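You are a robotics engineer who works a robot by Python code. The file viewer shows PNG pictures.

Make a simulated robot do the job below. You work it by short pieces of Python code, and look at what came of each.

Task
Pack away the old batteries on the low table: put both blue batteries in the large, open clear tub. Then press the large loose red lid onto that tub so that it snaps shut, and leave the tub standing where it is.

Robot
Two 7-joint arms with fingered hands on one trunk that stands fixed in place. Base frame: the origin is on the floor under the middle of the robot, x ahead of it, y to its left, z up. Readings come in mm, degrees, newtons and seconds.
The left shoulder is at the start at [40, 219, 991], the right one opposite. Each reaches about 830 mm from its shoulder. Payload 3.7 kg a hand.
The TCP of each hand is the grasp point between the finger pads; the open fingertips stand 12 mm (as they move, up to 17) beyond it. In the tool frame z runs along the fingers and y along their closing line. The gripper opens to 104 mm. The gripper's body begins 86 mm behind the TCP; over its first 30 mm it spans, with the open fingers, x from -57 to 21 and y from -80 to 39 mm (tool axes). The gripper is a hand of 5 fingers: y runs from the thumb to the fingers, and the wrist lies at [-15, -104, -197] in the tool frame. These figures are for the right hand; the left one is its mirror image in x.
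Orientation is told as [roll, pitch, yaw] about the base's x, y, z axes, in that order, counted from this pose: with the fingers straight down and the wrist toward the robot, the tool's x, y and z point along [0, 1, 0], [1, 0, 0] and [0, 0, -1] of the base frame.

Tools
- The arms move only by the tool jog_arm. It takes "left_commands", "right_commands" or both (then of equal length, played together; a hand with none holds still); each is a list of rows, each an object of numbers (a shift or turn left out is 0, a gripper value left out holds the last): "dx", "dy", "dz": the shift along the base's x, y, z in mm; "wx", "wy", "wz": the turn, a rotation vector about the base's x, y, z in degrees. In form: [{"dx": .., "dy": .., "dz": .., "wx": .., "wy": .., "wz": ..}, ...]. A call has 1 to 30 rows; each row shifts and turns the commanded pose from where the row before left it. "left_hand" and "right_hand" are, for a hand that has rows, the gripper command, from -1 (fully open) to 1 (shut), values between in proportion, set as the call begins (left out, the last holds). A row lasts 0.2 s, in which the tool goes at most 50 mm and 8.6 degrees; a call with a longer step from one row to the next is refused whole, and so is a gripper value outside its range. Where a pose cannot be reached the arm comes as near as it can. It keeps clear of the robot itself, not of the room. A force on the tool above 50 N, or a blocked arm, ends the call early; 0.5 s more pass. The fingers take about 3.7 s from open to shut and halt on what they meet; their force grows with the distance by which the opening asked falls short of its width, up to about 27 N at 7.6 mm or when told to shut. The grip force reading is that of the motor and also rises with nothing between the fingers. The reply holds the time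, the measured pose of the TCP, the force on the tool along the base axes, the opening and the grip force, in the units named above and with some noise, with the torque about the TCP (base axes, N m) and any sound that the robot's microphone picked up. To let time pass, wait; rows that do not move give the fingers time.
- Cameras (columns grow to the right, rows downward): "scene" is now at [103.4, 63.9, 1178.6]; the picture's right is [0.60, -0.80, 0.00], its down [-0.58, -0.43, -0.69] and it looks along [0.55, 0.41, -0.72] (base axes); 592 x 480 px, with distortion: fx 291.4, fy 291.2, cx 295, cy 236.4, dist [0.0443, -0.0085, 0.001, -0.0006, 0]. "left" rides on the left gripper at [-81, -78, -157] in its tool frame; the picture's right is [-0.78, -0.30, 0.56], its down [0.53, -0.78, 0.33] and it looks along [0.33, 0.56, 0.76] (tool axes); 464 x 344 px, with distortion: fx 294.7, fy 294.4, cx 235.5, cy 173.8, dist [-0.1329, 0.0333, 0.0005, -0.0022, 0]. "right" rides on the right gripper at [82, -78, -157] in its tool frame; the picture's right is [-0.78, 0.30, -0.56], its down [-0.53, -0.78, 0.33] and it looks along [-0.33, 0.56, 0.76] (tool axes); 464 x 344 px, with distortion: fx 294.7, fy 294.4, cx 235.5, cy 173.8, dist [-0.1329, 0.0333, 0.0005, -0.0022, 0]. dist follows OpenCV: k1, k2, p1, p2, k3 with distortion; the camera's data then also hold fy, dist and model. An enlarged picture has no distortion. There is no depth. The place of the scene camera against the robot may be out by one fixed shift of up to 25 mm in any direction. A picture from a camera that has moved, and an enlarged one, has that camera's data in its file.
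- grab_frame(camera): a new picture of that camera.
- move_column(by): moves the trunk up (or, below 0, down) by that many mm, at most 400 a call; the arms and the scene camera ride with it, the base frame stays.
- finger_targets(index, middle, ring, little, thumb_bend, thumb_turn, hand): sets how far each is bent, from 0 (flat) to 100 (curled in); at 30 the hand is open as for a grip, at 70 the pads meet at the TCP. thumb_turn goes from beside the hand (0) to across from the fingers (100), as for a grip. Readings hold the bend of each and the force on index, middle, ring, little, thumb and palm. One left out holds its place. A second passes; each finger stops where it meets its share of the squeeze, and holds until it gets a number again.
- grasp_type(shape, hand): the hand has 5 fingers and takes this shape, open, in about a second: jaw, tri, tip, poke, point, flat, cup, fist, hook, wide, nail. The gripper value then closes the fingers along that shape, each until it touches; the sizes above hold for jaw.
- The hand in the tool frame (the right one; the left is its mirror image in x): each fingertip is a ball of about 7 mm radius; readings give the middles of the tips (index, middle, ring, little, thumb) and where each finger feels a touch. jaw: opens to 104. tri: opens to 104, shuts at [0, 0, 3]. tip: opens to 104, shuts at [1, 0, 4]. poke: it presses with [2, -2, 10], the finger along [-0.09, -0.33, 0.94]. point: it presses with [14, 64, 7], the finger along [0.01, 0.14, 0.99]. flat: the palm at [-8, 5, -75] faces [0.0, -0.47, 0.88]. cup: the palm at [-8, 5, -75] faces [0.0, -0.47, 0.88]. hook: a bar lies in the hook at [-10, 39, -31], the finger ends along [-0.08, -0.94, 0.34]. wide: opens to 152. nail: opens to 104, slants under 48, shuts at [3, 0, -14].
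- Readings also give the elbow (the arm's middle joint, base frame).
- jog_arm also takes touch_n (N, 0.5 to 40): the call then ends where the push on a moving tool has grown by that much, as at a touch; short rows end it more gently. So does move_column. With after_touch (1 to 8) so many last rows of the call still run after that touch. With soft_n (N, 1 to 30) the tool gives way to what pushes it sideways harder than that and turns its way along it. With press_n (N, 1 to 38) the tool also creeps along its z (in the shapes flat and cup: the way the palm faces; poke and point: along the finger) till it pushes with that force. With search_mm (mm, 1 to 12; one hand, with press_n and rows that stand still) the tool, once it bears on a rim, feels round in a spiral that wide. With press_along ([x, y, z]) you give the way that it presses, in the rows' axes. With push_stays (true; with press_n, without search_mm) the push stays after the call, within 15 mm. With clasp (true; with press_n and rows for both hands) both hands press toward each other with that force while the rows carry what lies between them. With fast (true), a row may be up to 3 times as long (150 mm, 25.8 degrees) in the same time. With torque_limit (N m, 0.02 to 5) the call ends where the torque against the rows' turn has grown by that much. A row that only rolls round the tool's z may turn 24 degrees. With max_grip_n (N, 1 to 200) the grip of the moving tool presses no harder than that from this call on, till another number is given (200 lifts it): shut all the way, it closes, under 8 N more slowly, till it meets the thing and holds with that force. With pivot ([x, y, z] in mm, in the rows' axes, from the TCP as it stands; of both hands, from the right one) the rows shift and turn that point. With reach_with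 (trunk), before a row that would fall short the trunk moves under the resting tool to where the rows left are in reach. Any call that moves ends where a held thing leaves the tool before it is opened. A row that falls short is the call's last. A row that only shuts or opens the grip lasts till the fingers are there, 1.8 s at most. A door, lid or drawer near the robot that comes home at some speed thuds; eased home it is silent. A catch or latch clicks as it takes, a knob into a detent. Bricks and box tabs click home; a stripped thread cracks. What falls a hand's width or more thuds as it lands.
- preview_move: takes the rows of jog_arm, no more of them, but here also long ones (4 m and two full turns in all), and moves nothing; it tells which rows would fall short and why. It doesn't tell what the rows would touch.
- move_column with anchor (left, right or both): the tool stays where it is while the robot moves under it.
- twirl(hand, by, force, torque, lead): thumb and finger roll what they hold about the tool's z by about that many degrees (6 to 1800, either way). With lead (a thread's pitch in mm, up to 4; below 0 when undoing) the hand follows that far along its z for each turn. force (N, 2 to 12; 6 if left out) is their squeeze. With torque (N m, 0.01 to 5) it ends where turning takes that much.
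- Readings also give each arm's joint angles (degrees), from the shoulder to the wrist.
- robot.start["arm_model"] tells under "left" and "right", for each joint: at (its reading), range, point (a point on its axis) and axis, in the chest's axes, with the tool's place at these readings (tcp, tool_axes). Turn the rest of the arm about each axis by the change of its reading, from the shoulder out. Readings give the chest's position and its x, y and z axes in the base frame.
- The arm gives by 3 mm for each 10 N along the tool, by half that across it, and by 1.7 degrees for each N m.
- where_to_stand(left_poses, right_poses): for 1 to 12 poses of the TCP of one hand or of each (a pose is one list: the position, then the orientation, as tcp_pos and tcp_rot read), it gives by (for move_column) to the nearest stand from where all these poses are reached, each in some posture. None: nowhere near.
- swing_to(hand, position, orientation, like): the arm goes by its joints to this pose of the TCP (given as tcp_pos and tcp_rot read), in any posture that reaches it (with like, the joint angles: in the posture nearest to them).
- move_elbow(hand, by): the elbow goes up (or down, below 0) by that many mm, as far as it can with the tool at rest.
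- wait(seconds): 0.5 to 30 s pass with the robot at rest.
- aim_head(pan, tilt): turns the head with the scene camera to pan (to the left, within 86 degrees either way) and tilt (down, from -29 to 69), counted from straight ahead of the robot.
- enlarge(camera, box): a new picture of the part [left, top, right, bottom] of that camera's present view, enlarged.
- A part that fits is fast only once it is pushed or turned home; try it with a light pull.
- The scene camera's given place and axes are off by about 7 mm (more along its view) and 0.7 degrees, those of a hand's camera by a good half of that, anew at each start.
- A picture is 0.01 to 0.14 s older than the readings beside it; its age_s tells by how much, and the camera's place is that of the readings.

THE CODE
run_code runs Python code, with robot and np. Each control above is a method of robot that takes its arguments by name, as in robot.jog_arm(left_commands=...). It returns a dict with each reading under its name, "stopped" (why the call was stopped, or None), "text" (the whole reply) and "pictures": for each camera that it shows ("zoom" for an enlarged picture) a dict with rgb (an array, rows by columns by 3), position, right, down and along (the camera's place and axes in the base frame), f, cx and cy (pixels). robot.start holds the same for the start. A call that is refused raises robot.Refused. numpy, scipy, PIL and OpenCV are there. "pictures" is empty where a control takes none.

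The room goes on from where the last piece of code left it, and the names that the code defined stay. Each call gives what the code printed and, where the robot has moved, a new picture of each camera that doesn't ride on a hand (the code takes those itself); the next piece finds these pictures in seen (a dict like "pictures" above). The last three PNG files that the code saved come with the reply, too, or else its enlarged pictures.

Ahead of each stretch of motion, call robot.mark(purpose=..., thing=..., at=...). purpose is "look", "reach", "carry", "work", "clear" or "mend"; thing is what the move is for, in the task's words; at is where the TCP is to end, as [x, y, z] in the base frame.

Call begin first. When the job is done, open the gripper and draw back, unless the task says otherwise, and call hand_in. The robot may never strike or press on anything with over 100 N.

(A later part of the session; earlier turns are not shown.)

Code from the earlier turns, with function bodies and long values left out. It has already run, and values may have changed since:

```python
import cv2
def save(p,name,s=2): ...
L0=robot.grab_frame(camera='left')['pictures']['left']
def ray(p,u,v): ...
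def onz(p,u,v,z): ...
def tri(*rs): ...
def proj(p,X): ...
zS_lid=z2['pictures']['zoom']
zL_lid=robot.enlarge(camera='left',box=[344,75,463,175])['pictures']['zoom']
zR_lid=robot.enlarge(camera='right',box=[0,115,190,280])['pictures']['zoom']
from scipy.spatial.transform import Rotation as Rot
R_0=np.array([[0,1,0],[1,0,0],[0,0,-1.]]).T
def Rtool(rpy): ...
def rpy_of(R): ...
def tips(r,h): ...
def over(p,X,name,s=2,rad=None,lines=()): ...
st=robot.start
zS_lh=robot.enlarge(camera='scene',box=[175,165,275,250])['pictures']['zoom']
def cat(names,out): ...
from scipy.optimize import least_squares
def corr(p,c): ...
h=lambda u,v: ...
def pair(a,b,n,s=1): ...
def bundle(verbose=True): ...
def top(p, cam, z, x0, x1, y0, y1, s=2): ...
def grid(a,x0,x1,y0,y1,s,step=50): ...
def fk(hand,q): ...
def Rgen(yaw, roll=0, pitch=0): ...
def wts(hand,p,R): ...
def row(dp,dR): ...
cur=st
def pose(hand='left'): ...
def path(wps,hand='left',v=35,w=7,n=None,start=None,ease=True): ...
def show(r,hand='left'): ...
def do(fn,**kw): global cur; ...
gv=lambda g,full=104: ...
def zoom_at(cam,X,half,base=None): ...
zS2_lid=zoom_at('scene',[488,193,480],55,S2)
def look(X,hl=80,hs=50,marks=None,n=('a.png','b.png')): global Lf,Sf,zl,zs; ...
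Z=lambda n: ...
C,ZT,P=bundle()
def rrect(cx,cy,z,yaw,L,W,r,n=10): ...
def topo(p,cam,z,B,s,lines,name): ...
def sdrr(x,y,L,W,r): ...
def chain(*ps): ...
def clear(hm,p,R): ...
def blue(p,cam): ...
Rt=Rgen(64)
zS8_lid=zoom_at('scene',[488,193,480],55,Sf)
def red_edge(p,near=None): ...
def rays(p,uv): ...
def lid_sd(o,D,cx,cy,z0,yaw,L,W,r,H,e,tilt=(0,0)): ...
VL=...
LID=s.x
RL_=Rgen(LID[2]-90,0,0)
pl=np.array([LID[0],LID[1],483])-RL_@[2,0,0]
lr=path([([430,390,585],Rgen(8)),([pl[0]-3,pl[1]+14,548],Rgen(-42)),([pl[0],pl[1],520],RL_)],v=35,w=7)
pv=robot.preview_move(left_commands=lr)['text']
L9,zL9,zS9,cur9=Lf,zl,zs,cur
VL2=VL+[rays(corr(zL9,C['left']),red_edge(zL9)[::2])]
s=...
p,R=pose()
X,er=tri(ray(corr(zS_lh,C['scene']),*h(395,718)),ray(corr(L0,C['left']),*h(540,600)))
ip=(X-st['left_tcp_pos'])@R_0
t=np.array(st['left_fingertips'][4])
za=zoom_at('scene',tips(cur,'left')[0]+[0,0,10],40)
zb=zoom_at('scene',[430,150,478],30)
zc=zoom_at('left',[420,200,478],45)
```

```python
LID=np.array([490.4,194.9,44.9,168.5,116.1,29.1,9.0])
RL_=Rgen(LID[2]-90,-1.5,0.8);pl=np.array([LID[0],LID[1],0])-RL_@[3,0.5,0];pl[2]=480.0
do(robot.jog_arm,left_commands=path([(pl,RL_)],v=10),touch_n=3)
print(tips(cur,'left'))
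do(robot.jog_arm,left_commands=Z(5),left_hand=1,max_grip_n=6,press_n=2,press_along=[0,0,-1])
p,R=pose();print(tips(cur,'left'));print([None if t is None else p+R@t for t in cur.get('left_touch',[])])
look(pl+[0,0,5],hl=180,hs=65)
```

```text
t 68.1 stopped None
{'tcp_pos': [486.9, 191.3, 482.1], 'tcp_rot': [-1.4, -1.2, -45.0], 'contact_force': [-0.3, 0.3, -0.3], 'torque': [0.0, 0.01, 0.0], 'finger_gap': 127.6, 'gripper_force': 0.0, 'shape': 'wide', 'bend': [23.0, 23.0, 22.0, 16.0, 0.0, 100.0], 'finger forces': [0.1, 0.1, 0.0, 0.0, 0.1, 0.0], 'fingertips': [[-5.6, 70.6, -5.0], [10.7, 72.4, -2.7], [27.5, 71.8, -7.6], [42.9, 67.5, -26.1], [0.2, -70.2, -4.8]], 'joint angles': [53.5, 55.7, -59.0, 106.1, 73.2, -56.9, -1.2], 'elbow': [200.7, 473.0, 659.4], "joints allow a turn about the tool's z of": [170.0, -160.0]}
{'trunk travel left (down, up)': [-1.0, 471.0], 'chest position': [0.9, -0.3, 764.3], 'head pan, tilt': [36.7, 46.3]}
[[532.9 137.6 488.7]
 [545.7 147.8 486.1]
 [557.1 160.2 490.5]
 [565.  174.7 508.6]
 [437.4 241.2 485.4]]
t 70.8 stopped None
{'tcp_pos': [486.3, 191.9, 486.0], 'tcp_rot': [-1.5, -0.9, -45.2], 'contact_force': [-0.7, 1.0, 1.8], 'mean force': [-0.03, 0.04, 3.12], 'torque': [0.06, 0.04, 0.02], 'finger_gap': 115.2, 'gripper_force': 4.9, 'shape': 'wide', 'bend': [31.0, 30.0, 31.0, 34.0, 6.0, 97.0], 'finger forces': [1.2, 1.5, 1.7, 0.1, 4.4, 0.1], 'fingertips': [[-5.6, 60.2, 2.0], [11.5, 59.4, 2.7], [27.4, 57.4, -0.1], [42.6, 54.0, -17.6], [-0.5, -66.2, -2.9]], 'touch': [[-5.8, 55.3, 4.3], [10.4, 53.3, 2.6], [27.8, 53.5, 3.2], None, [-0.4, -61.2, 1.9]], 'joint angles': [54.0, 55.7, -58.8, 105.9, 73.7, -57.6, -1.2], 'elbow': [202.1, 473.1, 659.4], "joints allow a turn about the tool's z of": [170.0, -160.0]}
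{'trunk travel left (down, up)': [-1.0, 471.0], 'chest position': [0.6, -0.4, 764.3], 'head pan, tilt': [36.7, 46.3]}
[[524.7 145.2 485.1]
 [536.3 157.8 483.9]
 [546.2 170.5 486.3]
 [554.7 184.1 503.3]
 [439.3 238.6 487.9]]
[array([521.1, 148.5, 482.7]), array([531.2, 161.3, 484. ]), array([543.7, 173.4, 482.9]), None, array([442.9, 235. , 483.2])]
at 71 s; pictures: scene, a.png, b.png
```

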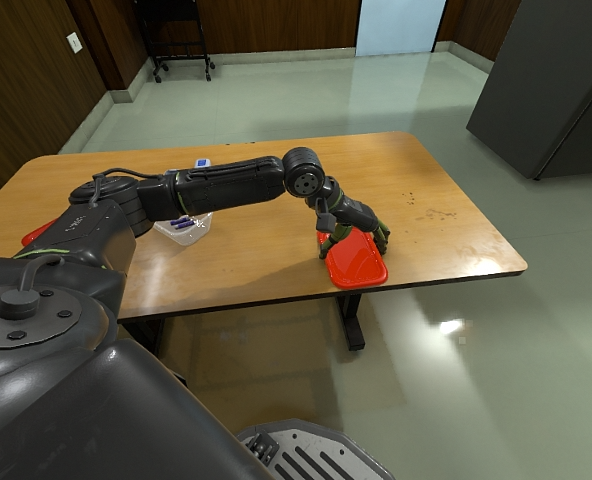

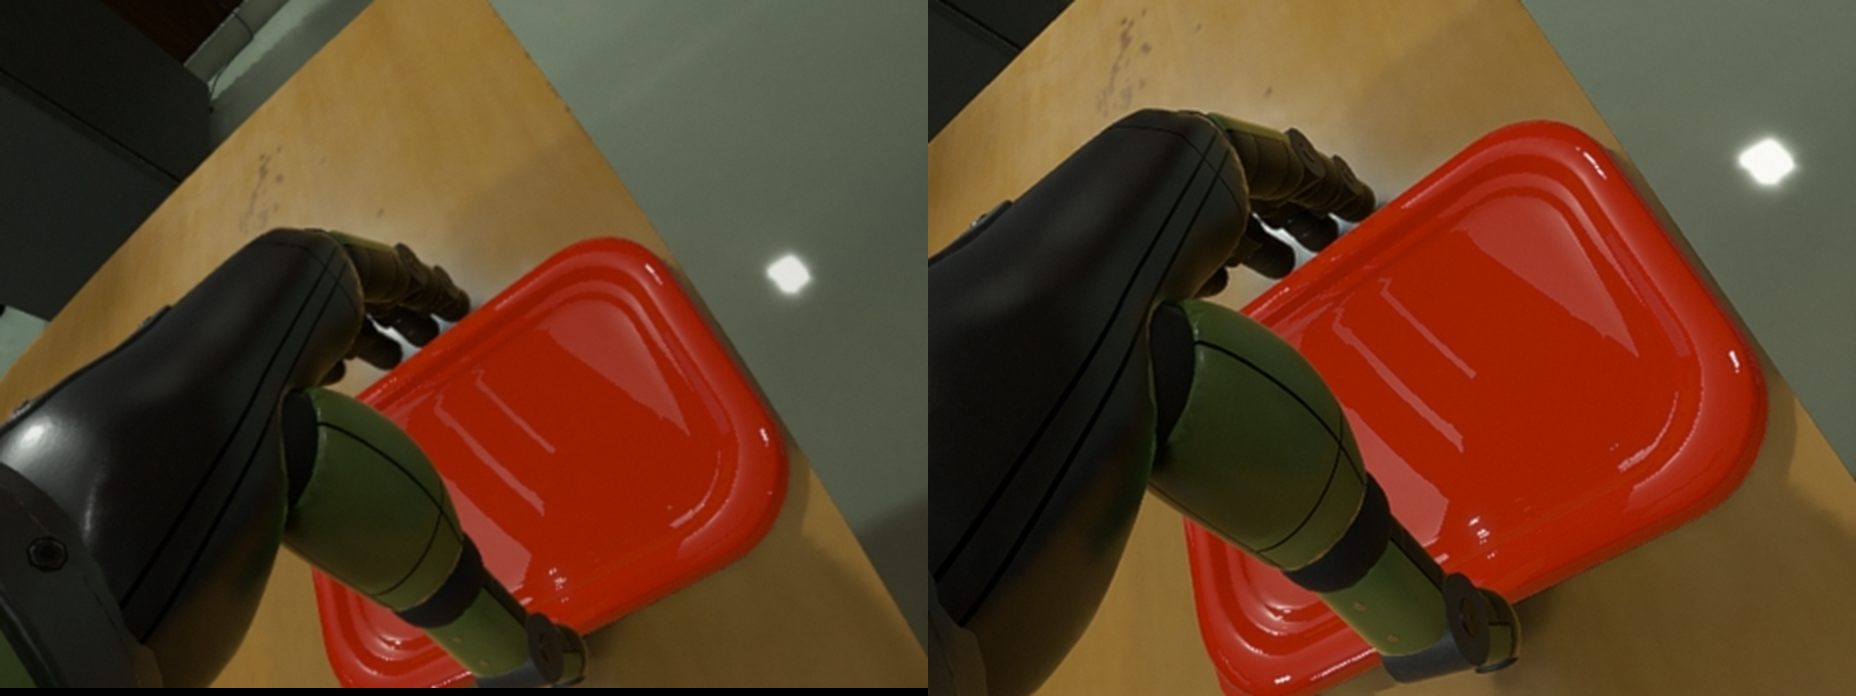

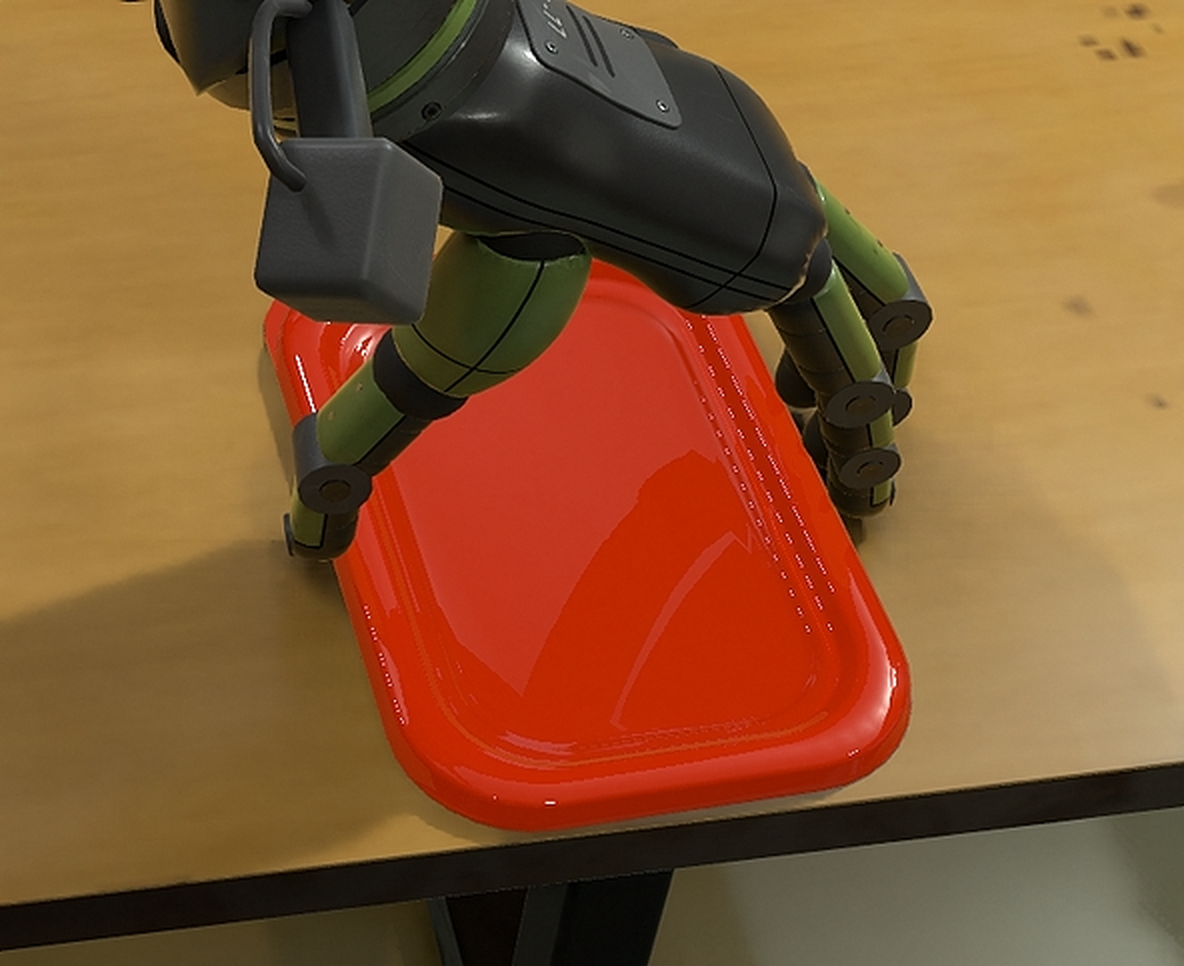

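```python
def fit_lid(views,x0,free=(0,1,3),fs=0.3):
    x0=np.array(x0,float)
    def full(x):
        y=x0.copy();y[list(free)]=x;return y
    def res(x):
        y=full(x);return np.concatenate([lid_sd(o,D,y[0],y[1],y[2],y[3],168.4,116.2,29.1,9.0,3.5,y[4:6]) for o,D in views])
    s=least_squares(res,x0[list(free)],loss='cauchy',f_scale=2);s=least_squares(res,s.x,loss='cauchy',f_scale=fs)
    return full(s.x),np.mean(np.abs(s.fun)<0.6)
V=[rays(corr(zl,C['left']),red_edge(zl)[::2]),rays(corr(zs,C['scene']),red_edge(zs)[::2])]
for v in (V[:1],V[1:],V): lp,q=fit_lid(v,[488,197,474,45,0,0]);print(lp,q)
RL_=Rgen(lp[3]-90,-1.0,1.8);pl=np.array([lp[0],lp[1],0])-RL_@[4,0,0];pl[2]=482.0
print(pl,pose()[0])
robot.mark(purpose='mend',thing='large loose red lid, gripped too high',at=[float(pl[0]),float(pl[1]),480.])
do(robot.jog_arm,left_commands=Z(1),left_hand=gv(125,152))
p,R=pose()
do(robot.jog_arm,left_commands=path([([pl[0],pl[1],p[2]],RL_),(pl,RL_)],n=3))
print(tips(cur,'left'))
do(robot.jog_arm,left_commands=Z(6),press_n=2.5,press_along=[0,0,-1])
p,R=pose();print(tips(cur,'left'));print([None if t is None else p+R@t for t in cur.get('left_touch',[])])
look(pl+[0,0,5],hl=180,hs=65)
```

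```text
[487.3 199.  474.   46.4   0.    0. ] 0.6366366366366366
[486.9 198.1 474.   46.    0.    0. ] 0.6343825665859564
[487.  198.3 474.   46.1   0.    0. ] 0.5455764075067024
[484.2 195.4 482. ] [486.3 191.9 486. ]
t 72.1 stopped None
{'tcp_pos': [487.2, 191.1, 483.3], 'tcp_rot': [-1.6, -0.9, -45.1], 'contact_force': [-0.5, -0.2, 0.1], 'mean force': [0.27, 0.07, 0.99], 'torque': [0.01, 0.0, 0.03], 'finger_gap': 125.3, 'gripper_force': 0.0, 'shape': 'wide', 'bend': [25.0, 24.0, 23.0, 18.0, 0.0, 100.0], 'finger forces': [0.1, 0.1, 0.0, 0.0, 0.0, 0.0], 'fingertips': [[-7.1, 69.0, -3.1], [11.3, 70.0, -2.4], [27.6, 70.2, -6.1], [43.1, 65.0, -25.3], [-0.3, -70.3, -3.7]], 'joint angles': [53.9, 55.6, -58.8, 105.9, 73.7, -57.4, -1.3], 'elbow': [202.1, 473.1, 659.4], "joints allow a turn about the tool's z of": [170.0, -160.0]}
{'trunk travel left (down, up)': [-1.0, 471.0], 'chest position': [0.9, -0.3, 764.3], 'head pan, tilt': [36.7, 46.3]}
t 73.0 stopped None
{'tcp_pos': [483.8, 195.3, 483.6], 'tcp_rot': [-1.0, -1.7, -43.9], 'contact_force': [0.4, -0.2, -0.2], 'torque': [-0.03, 0.0, 0.0], 'finger_gap': 125.8, 'gripper_force': 0.1, 'shape': 'wide', 'bend': [25.0, 24.0, 23.0, 19.0, 0.0, 100.0], 'finger forces': [0.1, 0.1, 0.0, 0.0, 0.0, 0.0], 'fingertips': [[-7.1, 69.0, -3.1], [11.3, 70.0, -2.4], [27.6, 70.2, -6.1], [43.1, 65.0, -25.3], [0.3, -70.3, -4.5]], 'joint angles': [52.7, 57.1, -58.6, 107.6, 72.0, -55.9, 0.5], 'elbow': [195.2, 476.0, 663.2], "joints allow a turn about the tool's z of": [170.0, -160.0]}
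{'trunk travel left (down, up)': [-1.0, 471.0], 'chest position': [0.8, -0.3, 764.3], 'head pan, tilt': [36.7, 46.3]}
[[528.5 142.5 488.9]
 [542.  155.  487.9]
 [553.4 166.7 491.3]
 [560.3 182.1 510.1]
 [433.3 244.4 486. ]]
t 74.7 stopped None
{'tcp_pos': [484.2, 195.2, 479.3], 'tcp_rot': [-1.0, -1.5, -44.0], 'contact_force': [0.3, -0.6, 3.1], 'mean force': [0.26, -0.18, 1.05], 'torque': [0.11, 0.15, 0.02], 'finger_gap': 124.6, 'gripper_force': 0.0, 'shape': 'wide', 'bend': [25.0, 24.0, 23.0, 18.0, 1.0, 99.0], 'finger forces': [0.1, 0.0, 0.0, 0.1, 2.8, 0.0], 'fingertips': [[-7.1, 69.0, -3.1], [11.3, 70.0, -2.4], [27.6, 70.2, -6.1], [43.1, 65.0, -25.3], [-0.7, -70.7, -3.7]], 'touch': [None, None, None, None, [-1.0, -71.7, 2.1]], 'joint angles': [52.5, 56.9, -58.8, 107.1, 71.8, -55.8, 0.2], 'elbow': [196.2, 474.0, 658.9], "joints allow a turn about the tool's z of": [170.0, -160.0]}
{'trunk travel left (down, up)': [-1.0, 471.0], 'chest position': [0.7, -0.5, 764.3], 'head pan, tilt': [36.7, 46.3]}
[[528.9 142.3 484.3]
 [542.4 154.8 483.3]
 [553.8 166.5 486.8]
 [560.7 181.8 505.5]
 [432.8 243.9 481.2]]
[None, None, None, None, array([432. , 244.2, 475.3])]
at 75 s; pictures: scene, a.png, b.png
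```

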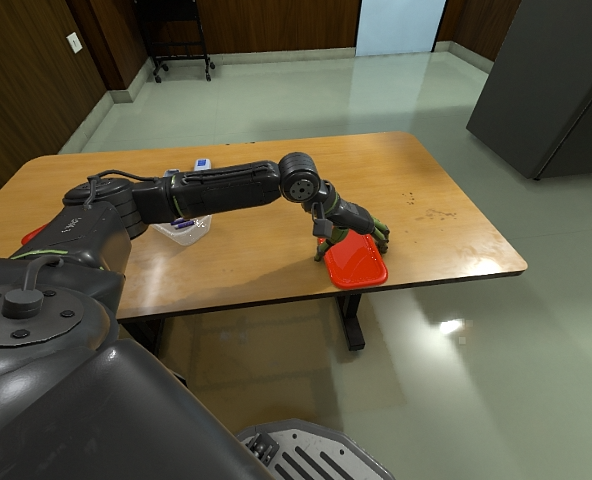

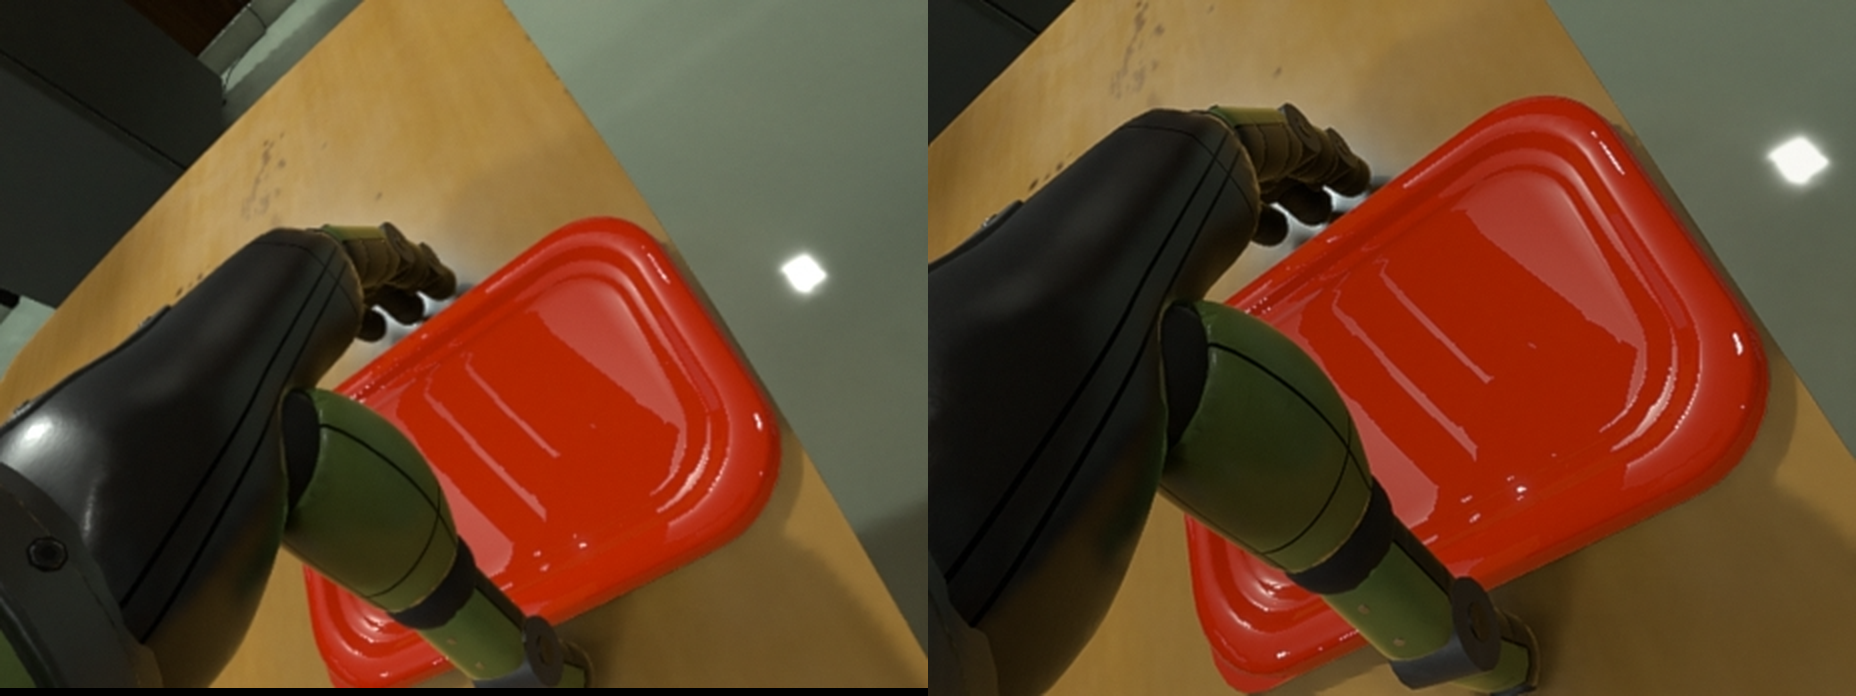

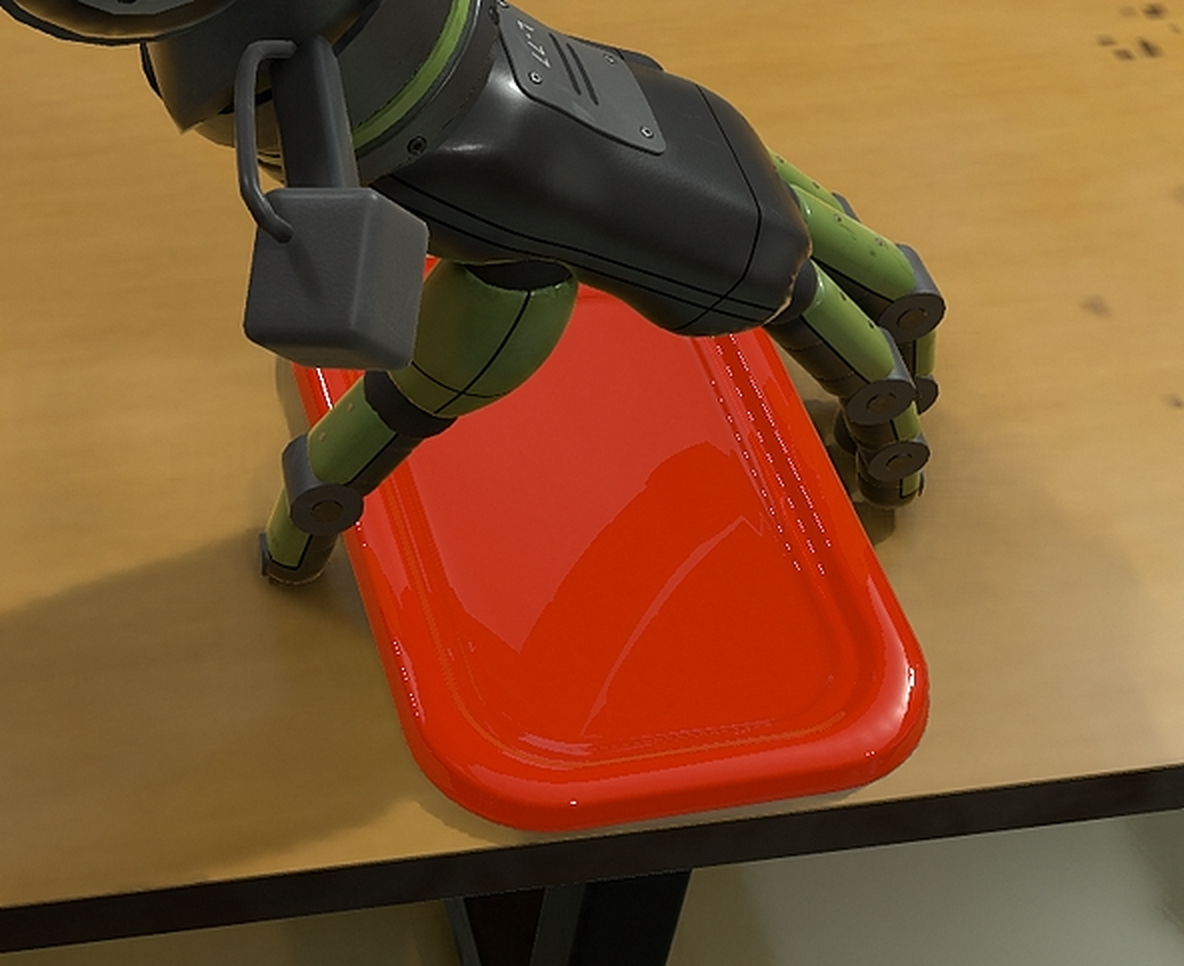

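```python
p,R=pose();th=tips(cur,'left')[4]
dR=Rot.from_rotvec(-0.7*R[:,0],degrees=True).as_matrix()
pn=th+dR@(p-th);print(pn-p,rpy_of(dR@R))
do(robot.jog_arm,left_commands=[row(pn-p,dR)]+Z(7),left_hand=1,max_grip_n=8)
p,R=pose();print(tips(cur,'left'));print([None if t is None else p+R@t for t in cur.get('left_touch',[])])
look(pl+[0,0,5],hl=180,hs=65)
```

```text
[ 0.  -0.   0.9] [ -1.   -2.2 -44. ]
t 76.5 stopped None
{'tcp_pos': [484.6, 197.1, 482.3], 'tcp_rot': [-1.0, -2.5, -43.8], 'contact_force': [-0.9, 0.1, 7.9], 'mean force': [-0.79, 0.52, 6.53], 'torque': [0.14, 0.1, 0.03], 'finger_gap': 107.2, 'gripper_force': 7.4, 'shape': 'wide', 'bend': [29.0, 29.0, 29.0, 34.0, 35.0, 97.0], 'finger forces': [4.4, 3.4, 0.9, 0.0, 11.5, 0.1], 'fingertips': [[-5.3, 60.4, 2.6], [10.7, 61.4, 2.8], [28.0, 61.5, 0.2], [43.2, 53.8, -16.7], [0.1, -66.1, -1.5]], 'touch': [[-6.4, 55.9, 3.0], [11.7, 58.1, 4.0], [27.9, 55.8, 2.1], None, [-0.3, -61.7, 1.0]], 'joint angles': [52.2, 57.5, -58.3, 107.7, 72.1, -54.9, 0.2], 'elbow': [191.3, 476.5, 656.7], "joints allow a turn about the tool's z of": [170.0, -160.0]}
{'trunk travel left (down, up)': [-1.0, 470.0], 'chest position': [-0.7, -0.6, 763.5], 'head pan, tilt': [36.7, 46.3]}
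[[524.5 151.4 482.4]
 [536.3 162.2 482. ]
 [548.3 174.8 484.3]
 [553.  191.8 500.6]
 [437.  242.9 480.9]]
[array([520.5, 153.7, 481.9]), array([534.7, 165.2, 480.6]), array([544.2, 178.5, 482.1]), None, array([439.9, 239.5, 478.6])]
at 77 s; pictures: scene, a.png, b.png
```

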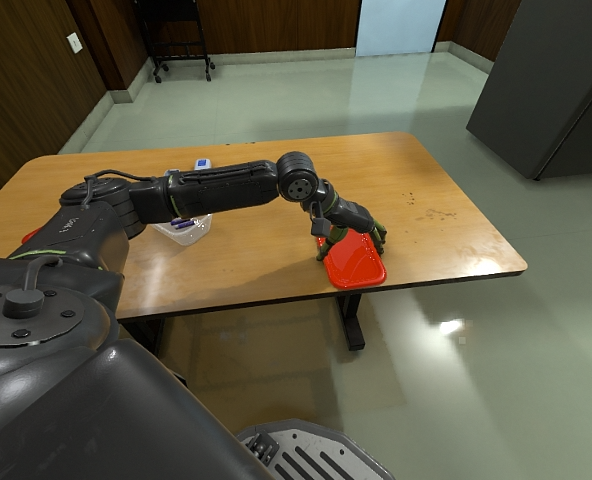

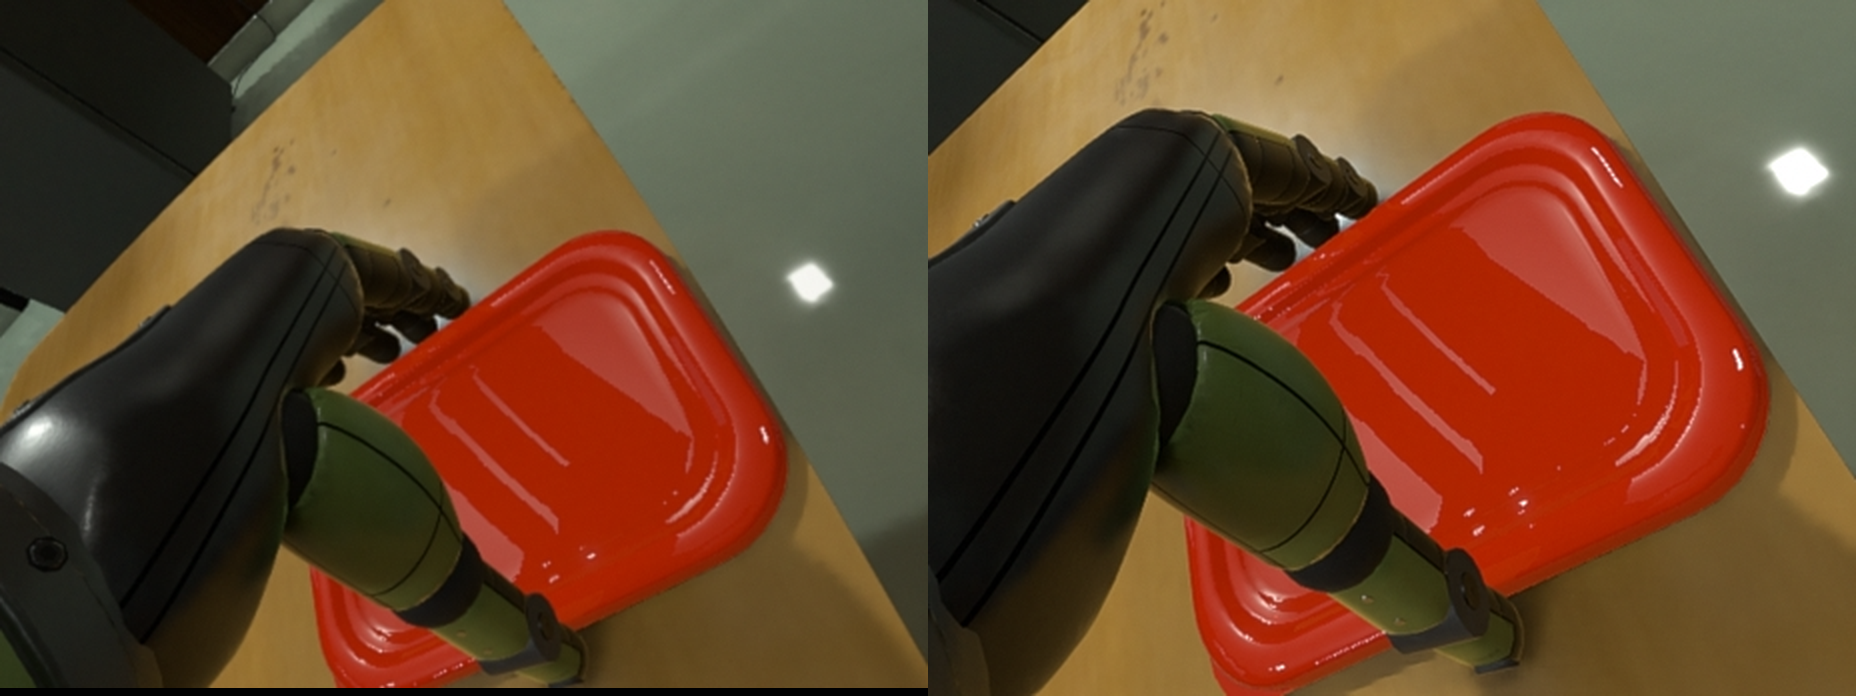

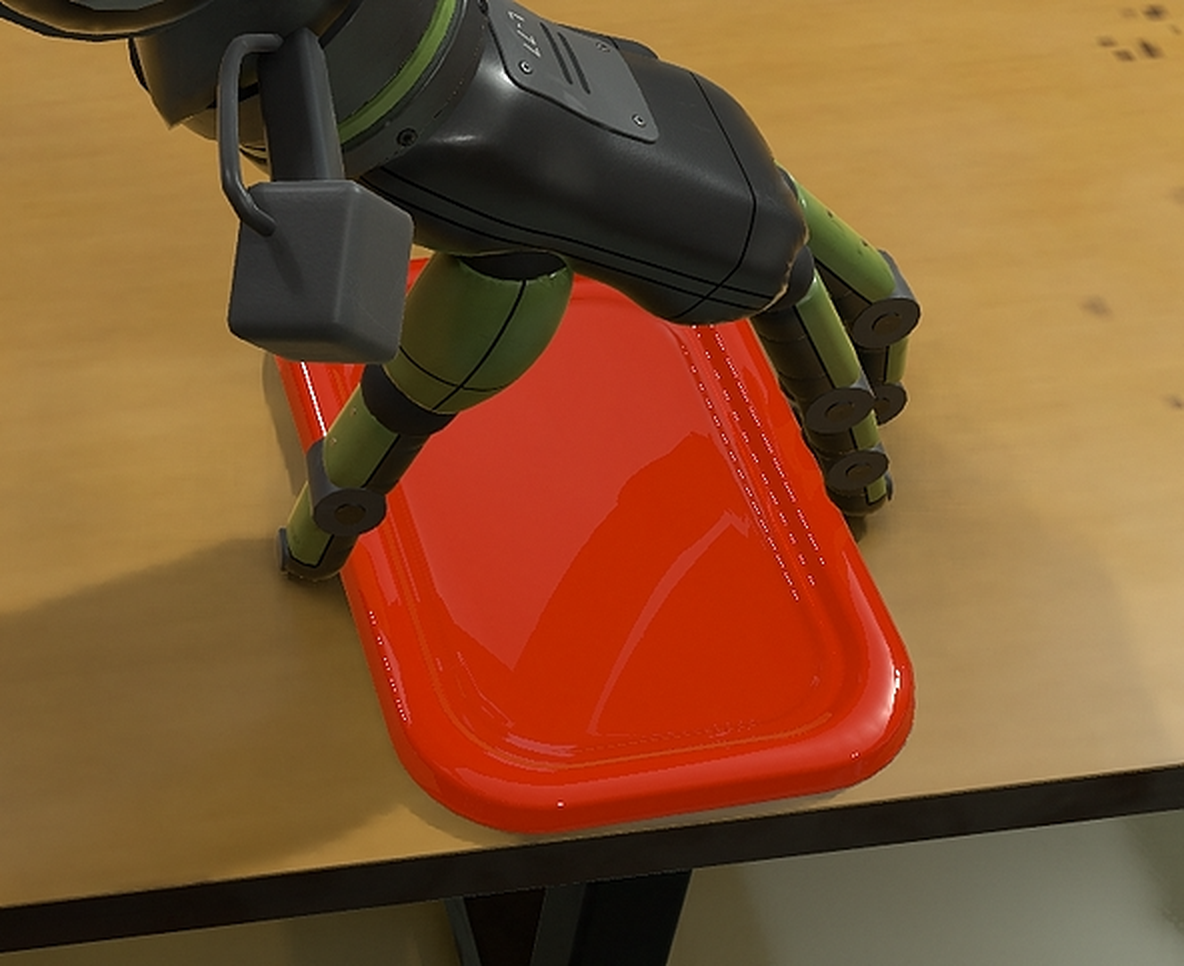

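```python
def lid_in_hand(pics,x0=None,free=(0,1,2,3,4,5)):
    p,R=pose()
    V=[rays(corr(z,C[c]),red_edge(z)[::2]) for z,c in pics]
    if x0 is None:
        c0=p+R@LH[0];e=Rot.from_matrix(R@LH[1]).as_euler('xyz',degrees=True);x0=[*c0,e[2],e[0],e[1]]
    y,q=fit_lid(V,x0,free)
    Rl=Rot.from_euler('xyz',[y[4],y[5],y[3]],degrees=True).as_matrix()
    return y,((y[:3]-p)@R,R.T@Rl),q
y,LH,q=lid_in_hand([(zl,'left'),(zs,'scene')],[485,201,474,46,0,0],(0,1,3));print(y,LH[0],q)
Lgrip=Lf
robot.mark(purpose='carry',thing='large red lid onto the large clear tub',at=[330,556,537])
lr=[{'dz':3.},{'dz':4.},{'dz':4.,'dy':3.},{'dz':3.,'dy':8.},{'dz':2.,'dy':13.,'dx':-1.},{'dz':2.,'dy':16.,'dx':-2.},{'dz':2.,'dy':13.,'dx':-2.},{'dz':1.,'dy':6.,'dx':-1.}]
do(robot.jog_arm,left_commands=lr)
p,R=pose();print(tips(cur,'left'))
look(p,hl=180,hs=65)
y,lh,q=lid_in_hand([(zl,'left'),(zs,'scene')]);print(y,lh[0],q)
```

```text
[484.4 200.7 474.   46.2   0.    0. ] [ 2.6 -2.9  8.1] 0.43009320905459386
t 78.2 stopped stopped in row 8 (left hand): the held thing left the tool; the commanded pose is now the measured one
{'tcp_pos': [479.5, 248.5, 498.1], 'tcp_rot': [-1.0, -2.7, -43.9], 'contact_force': [-0.7, -0.7, 0.0], 'torque': [0.01, 0.01, 0.01], 'finger_gap': 84.9, 'gripper_force': 0.1, 'shape': 'wide', 'bend': [38.0, 39.0, 36.0, 41.0, 37.0, 98.0], 'finger forces': [0.0, 0.0, 0.1, 0.0, 0.0, 0.0], 'fingertips': [[-6.5, 47.1, 4.4], [11.3, 47.7, 3.9], [28.1, 51.6, -0.1], [41.3, 46.3, -13.8], [-0.7, -47.8, 4.3]], 'joint angles': [51.1, 64.8, -55.1, 106.5, 81.8, -54.2, -9.3], 'elbow': [160.5, 499.5, 678.5], "joints allow a turn about the tool's z of": [170.0, -160.0]}
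{'trunk travel left (down, up)': [-1.0, 470.0], 'chest position': [-0.3, -0.2, 763.5], 'head pan, tilt': [36.7, 46.3], 'stopped in row 8 (left hand)': 'the held thing left the tool; the commanded pose is now the measured one'}
[[509.  211.  496. ]
 [521.8 223.4 496.3]
 [536.1 233.  500.1]
 [541.2 246.8 513.3]
 [444.7 280.9 491.6]]
[495.6 214.  472.6  45.3  -0.4  -0.2] [-13.2  34.3  27.4] 0.49167482859941236
at 78 s; pictures: scene, a.png, b.png
```

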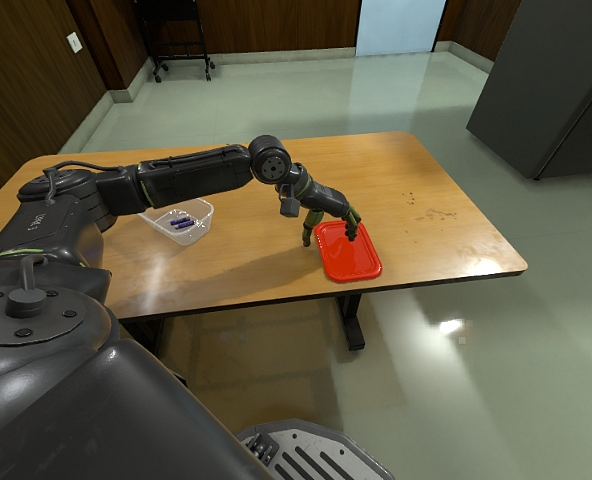

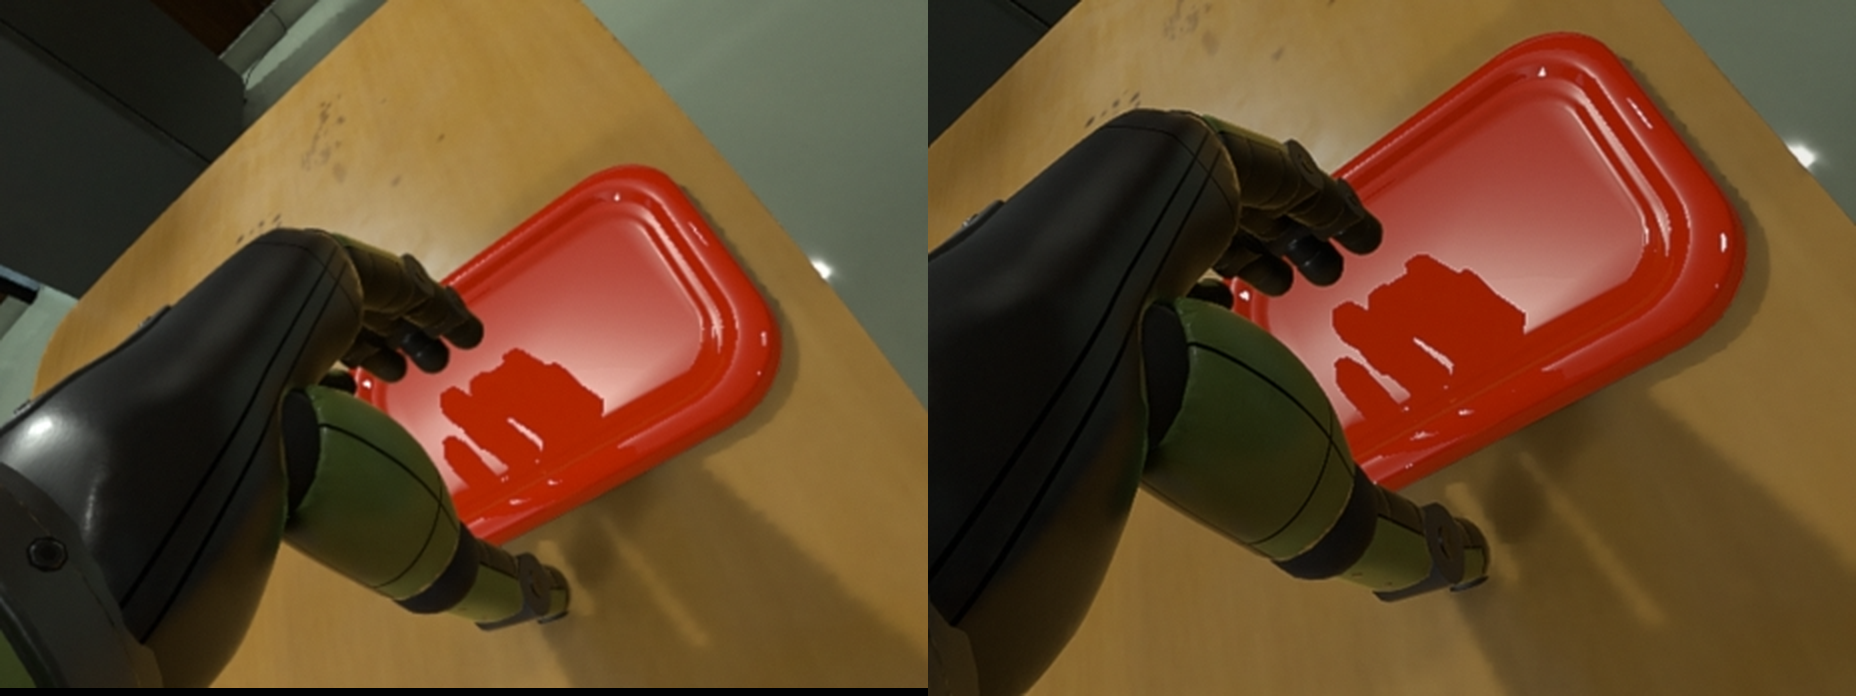

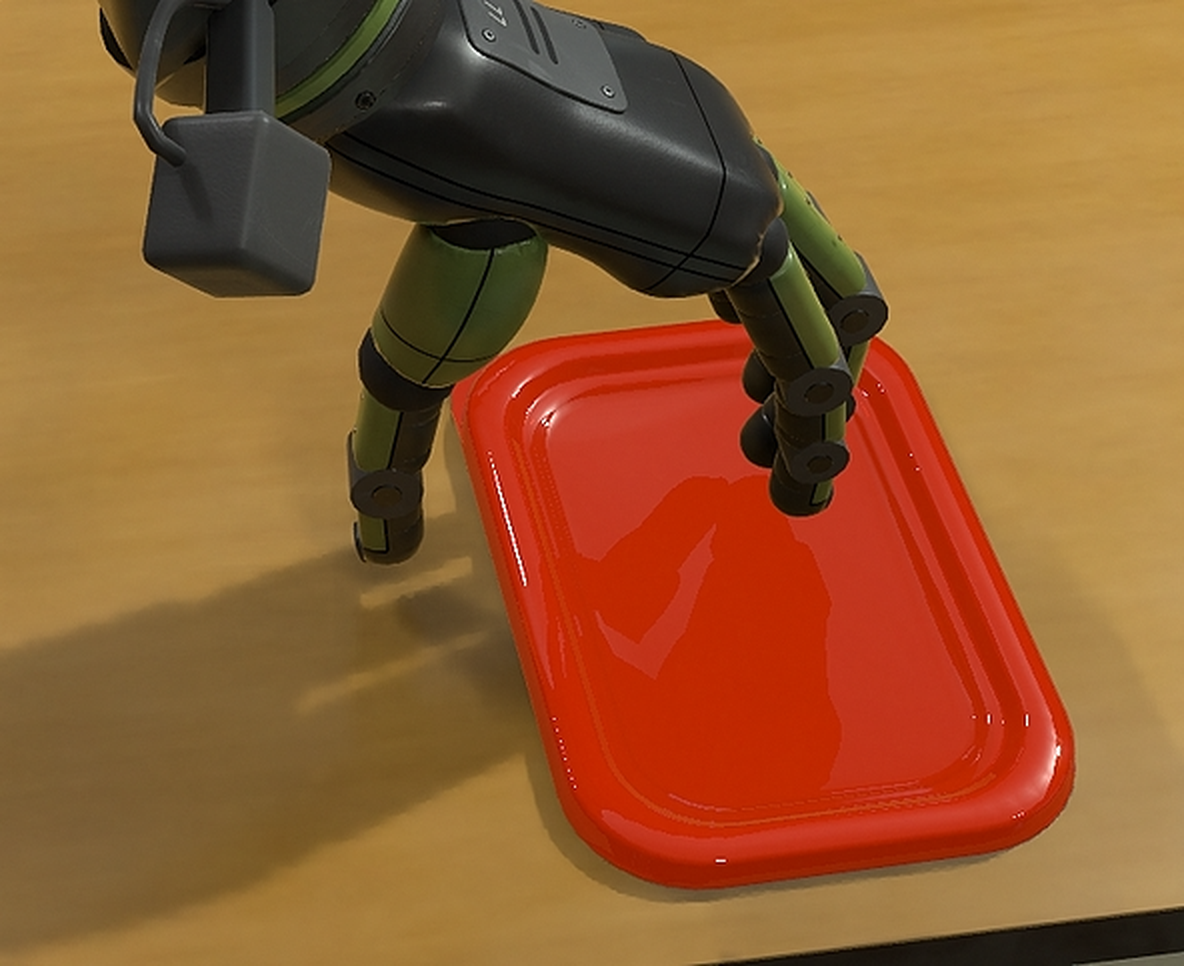

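```python
Lf=robot.grab_frame(camera='left')['pictures']['left'];zs=zoom_at('scene',[495,214,478],60)
y,_,q=lid_in_hand([(Lf,'left'),(zs,'scene')],[495,214,473.6,45,0,0],(0,1,3));print(y,q)
RL_=Rgen(y[3]-90,-1.0,2.0);pl=np.array([y[0],y[1],0])-RL_@[3,-1.5,0];pl[2]=481.3
robot.mark(purpose='mend',thing='large red lid, slipped back onto the table',at=list(map(float,pl)))
do(robot.jog_arm,left_commands=path([([pl[0],pl[1],497],RL_)],n=7),left_hand=gv(124,152),max_grip_n=3)
assert cur['left_finger_gap']>121
do(robot.jog_arm,left_commands=path([(pl-[0,0,0.7],RL_)],n=4),touch_n=3)
p,R=pose();print(tips(cur,'left'))
look(p,hl=180,hs=65)
y,lh,q=lid_in_hand([(zl,'left'),(zs,'scene')],y,(0,1,3));print(y,lh[0],q)
```

```text
[494.7 213.6 473.6  45.1   0.    0. ] 0.43962848297213625
t 82.5 stopped None
{'tcp_pos': [493.6, 211.0, 498.5], 'tcp_rot': [-1.2, -2.0, -44.8], 'contact_force': [0.4, 0.6, 0.4], 'torque': [0.03, -0.02, 0.02], 'finger_gap': 124.8, 'gripper_force': 0.0, 'shape': 'wide', 'bend': [25.0, 24.0, 23.0, 18.0, 0.0, 100.0], 'finger forces': [0.0, 0.1, 0.1, 0.0, 0.0, 0.0], 'fingertips': [[-6.0, 68.3, -3.6], [11.1, 69.1, -1.8], [27.9, 69.9, -5.4], [43.2, 66.0, -25.0], [0.4, -70.0, -4.0]], 'joint angles': [53.7, 57.8, -56.5, 105.0, 76.8, -57.3, -4.9], 'elbow': [195.3, 478.0, 664.1], "joints allow a turn about the tool's z of": [170.0, -160.0]}
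{'trunk travel left (down, up)': [-1.0, 470.0], 'chest position': [0.4, -0.1, 763.5], 'head pan, tilt': [36.7, 46.3]}
t 83.9 stopped None
{'tcp_pos': [493.9, 210.2, 479.5], 'tcp_rot': [-1.0, -2.0, -45.0], 'contact_force': [0.4, 0.1, 1.9], 'torque': [0.08, 0.07, -0.01], 'finger_gap': 124.8, 'gripper_force': 0.1, 'shape': 'wide', 'bend': [25.0, 24.0, 23.0, 18.0, 0.0, 100.0], 'finger forces': [0.0, 0.0, 0.0, 0.1, 1.6, 0.1], 'fingertips': [[-6.0, 68.3, -3.6], [11.1, 69.1, -1.8], [27.9, 69.9, -5.4], [43.2, 66.0, -25.0], [0.4, -70.0, -4.0]], 'touch': [None, None, None, None, [-0.1, -69.8, 1.4]], 'joint angles': [51.9, 57.2, -57.1, 104.0, 75.5, -55.4, -5.6], 'elbow': [193.0, 477.1, 657.5], "joints allow a turn about the tool's z of": [170.0, -160.0]}
{'trunk travel left (down, up)': [-1.0, 470.0], 'chest position': [0.3, -0.1, 763.5], 'head pan, tilt': [36.7, 46.3]}
[[537.9 157.8 485.6]
 [550.6 169.3 483.5]
 [563.  180.7 486.8]
 [570.8 195.  506. ]
 [444.7 260.1 481. ]]
[494.8 213.7 473.6  45.1   0.    0. ] [ 3.2 -2.   5.8] 0.6205128205128205
at 84 s; pictures: scene, a.png, b.png
```

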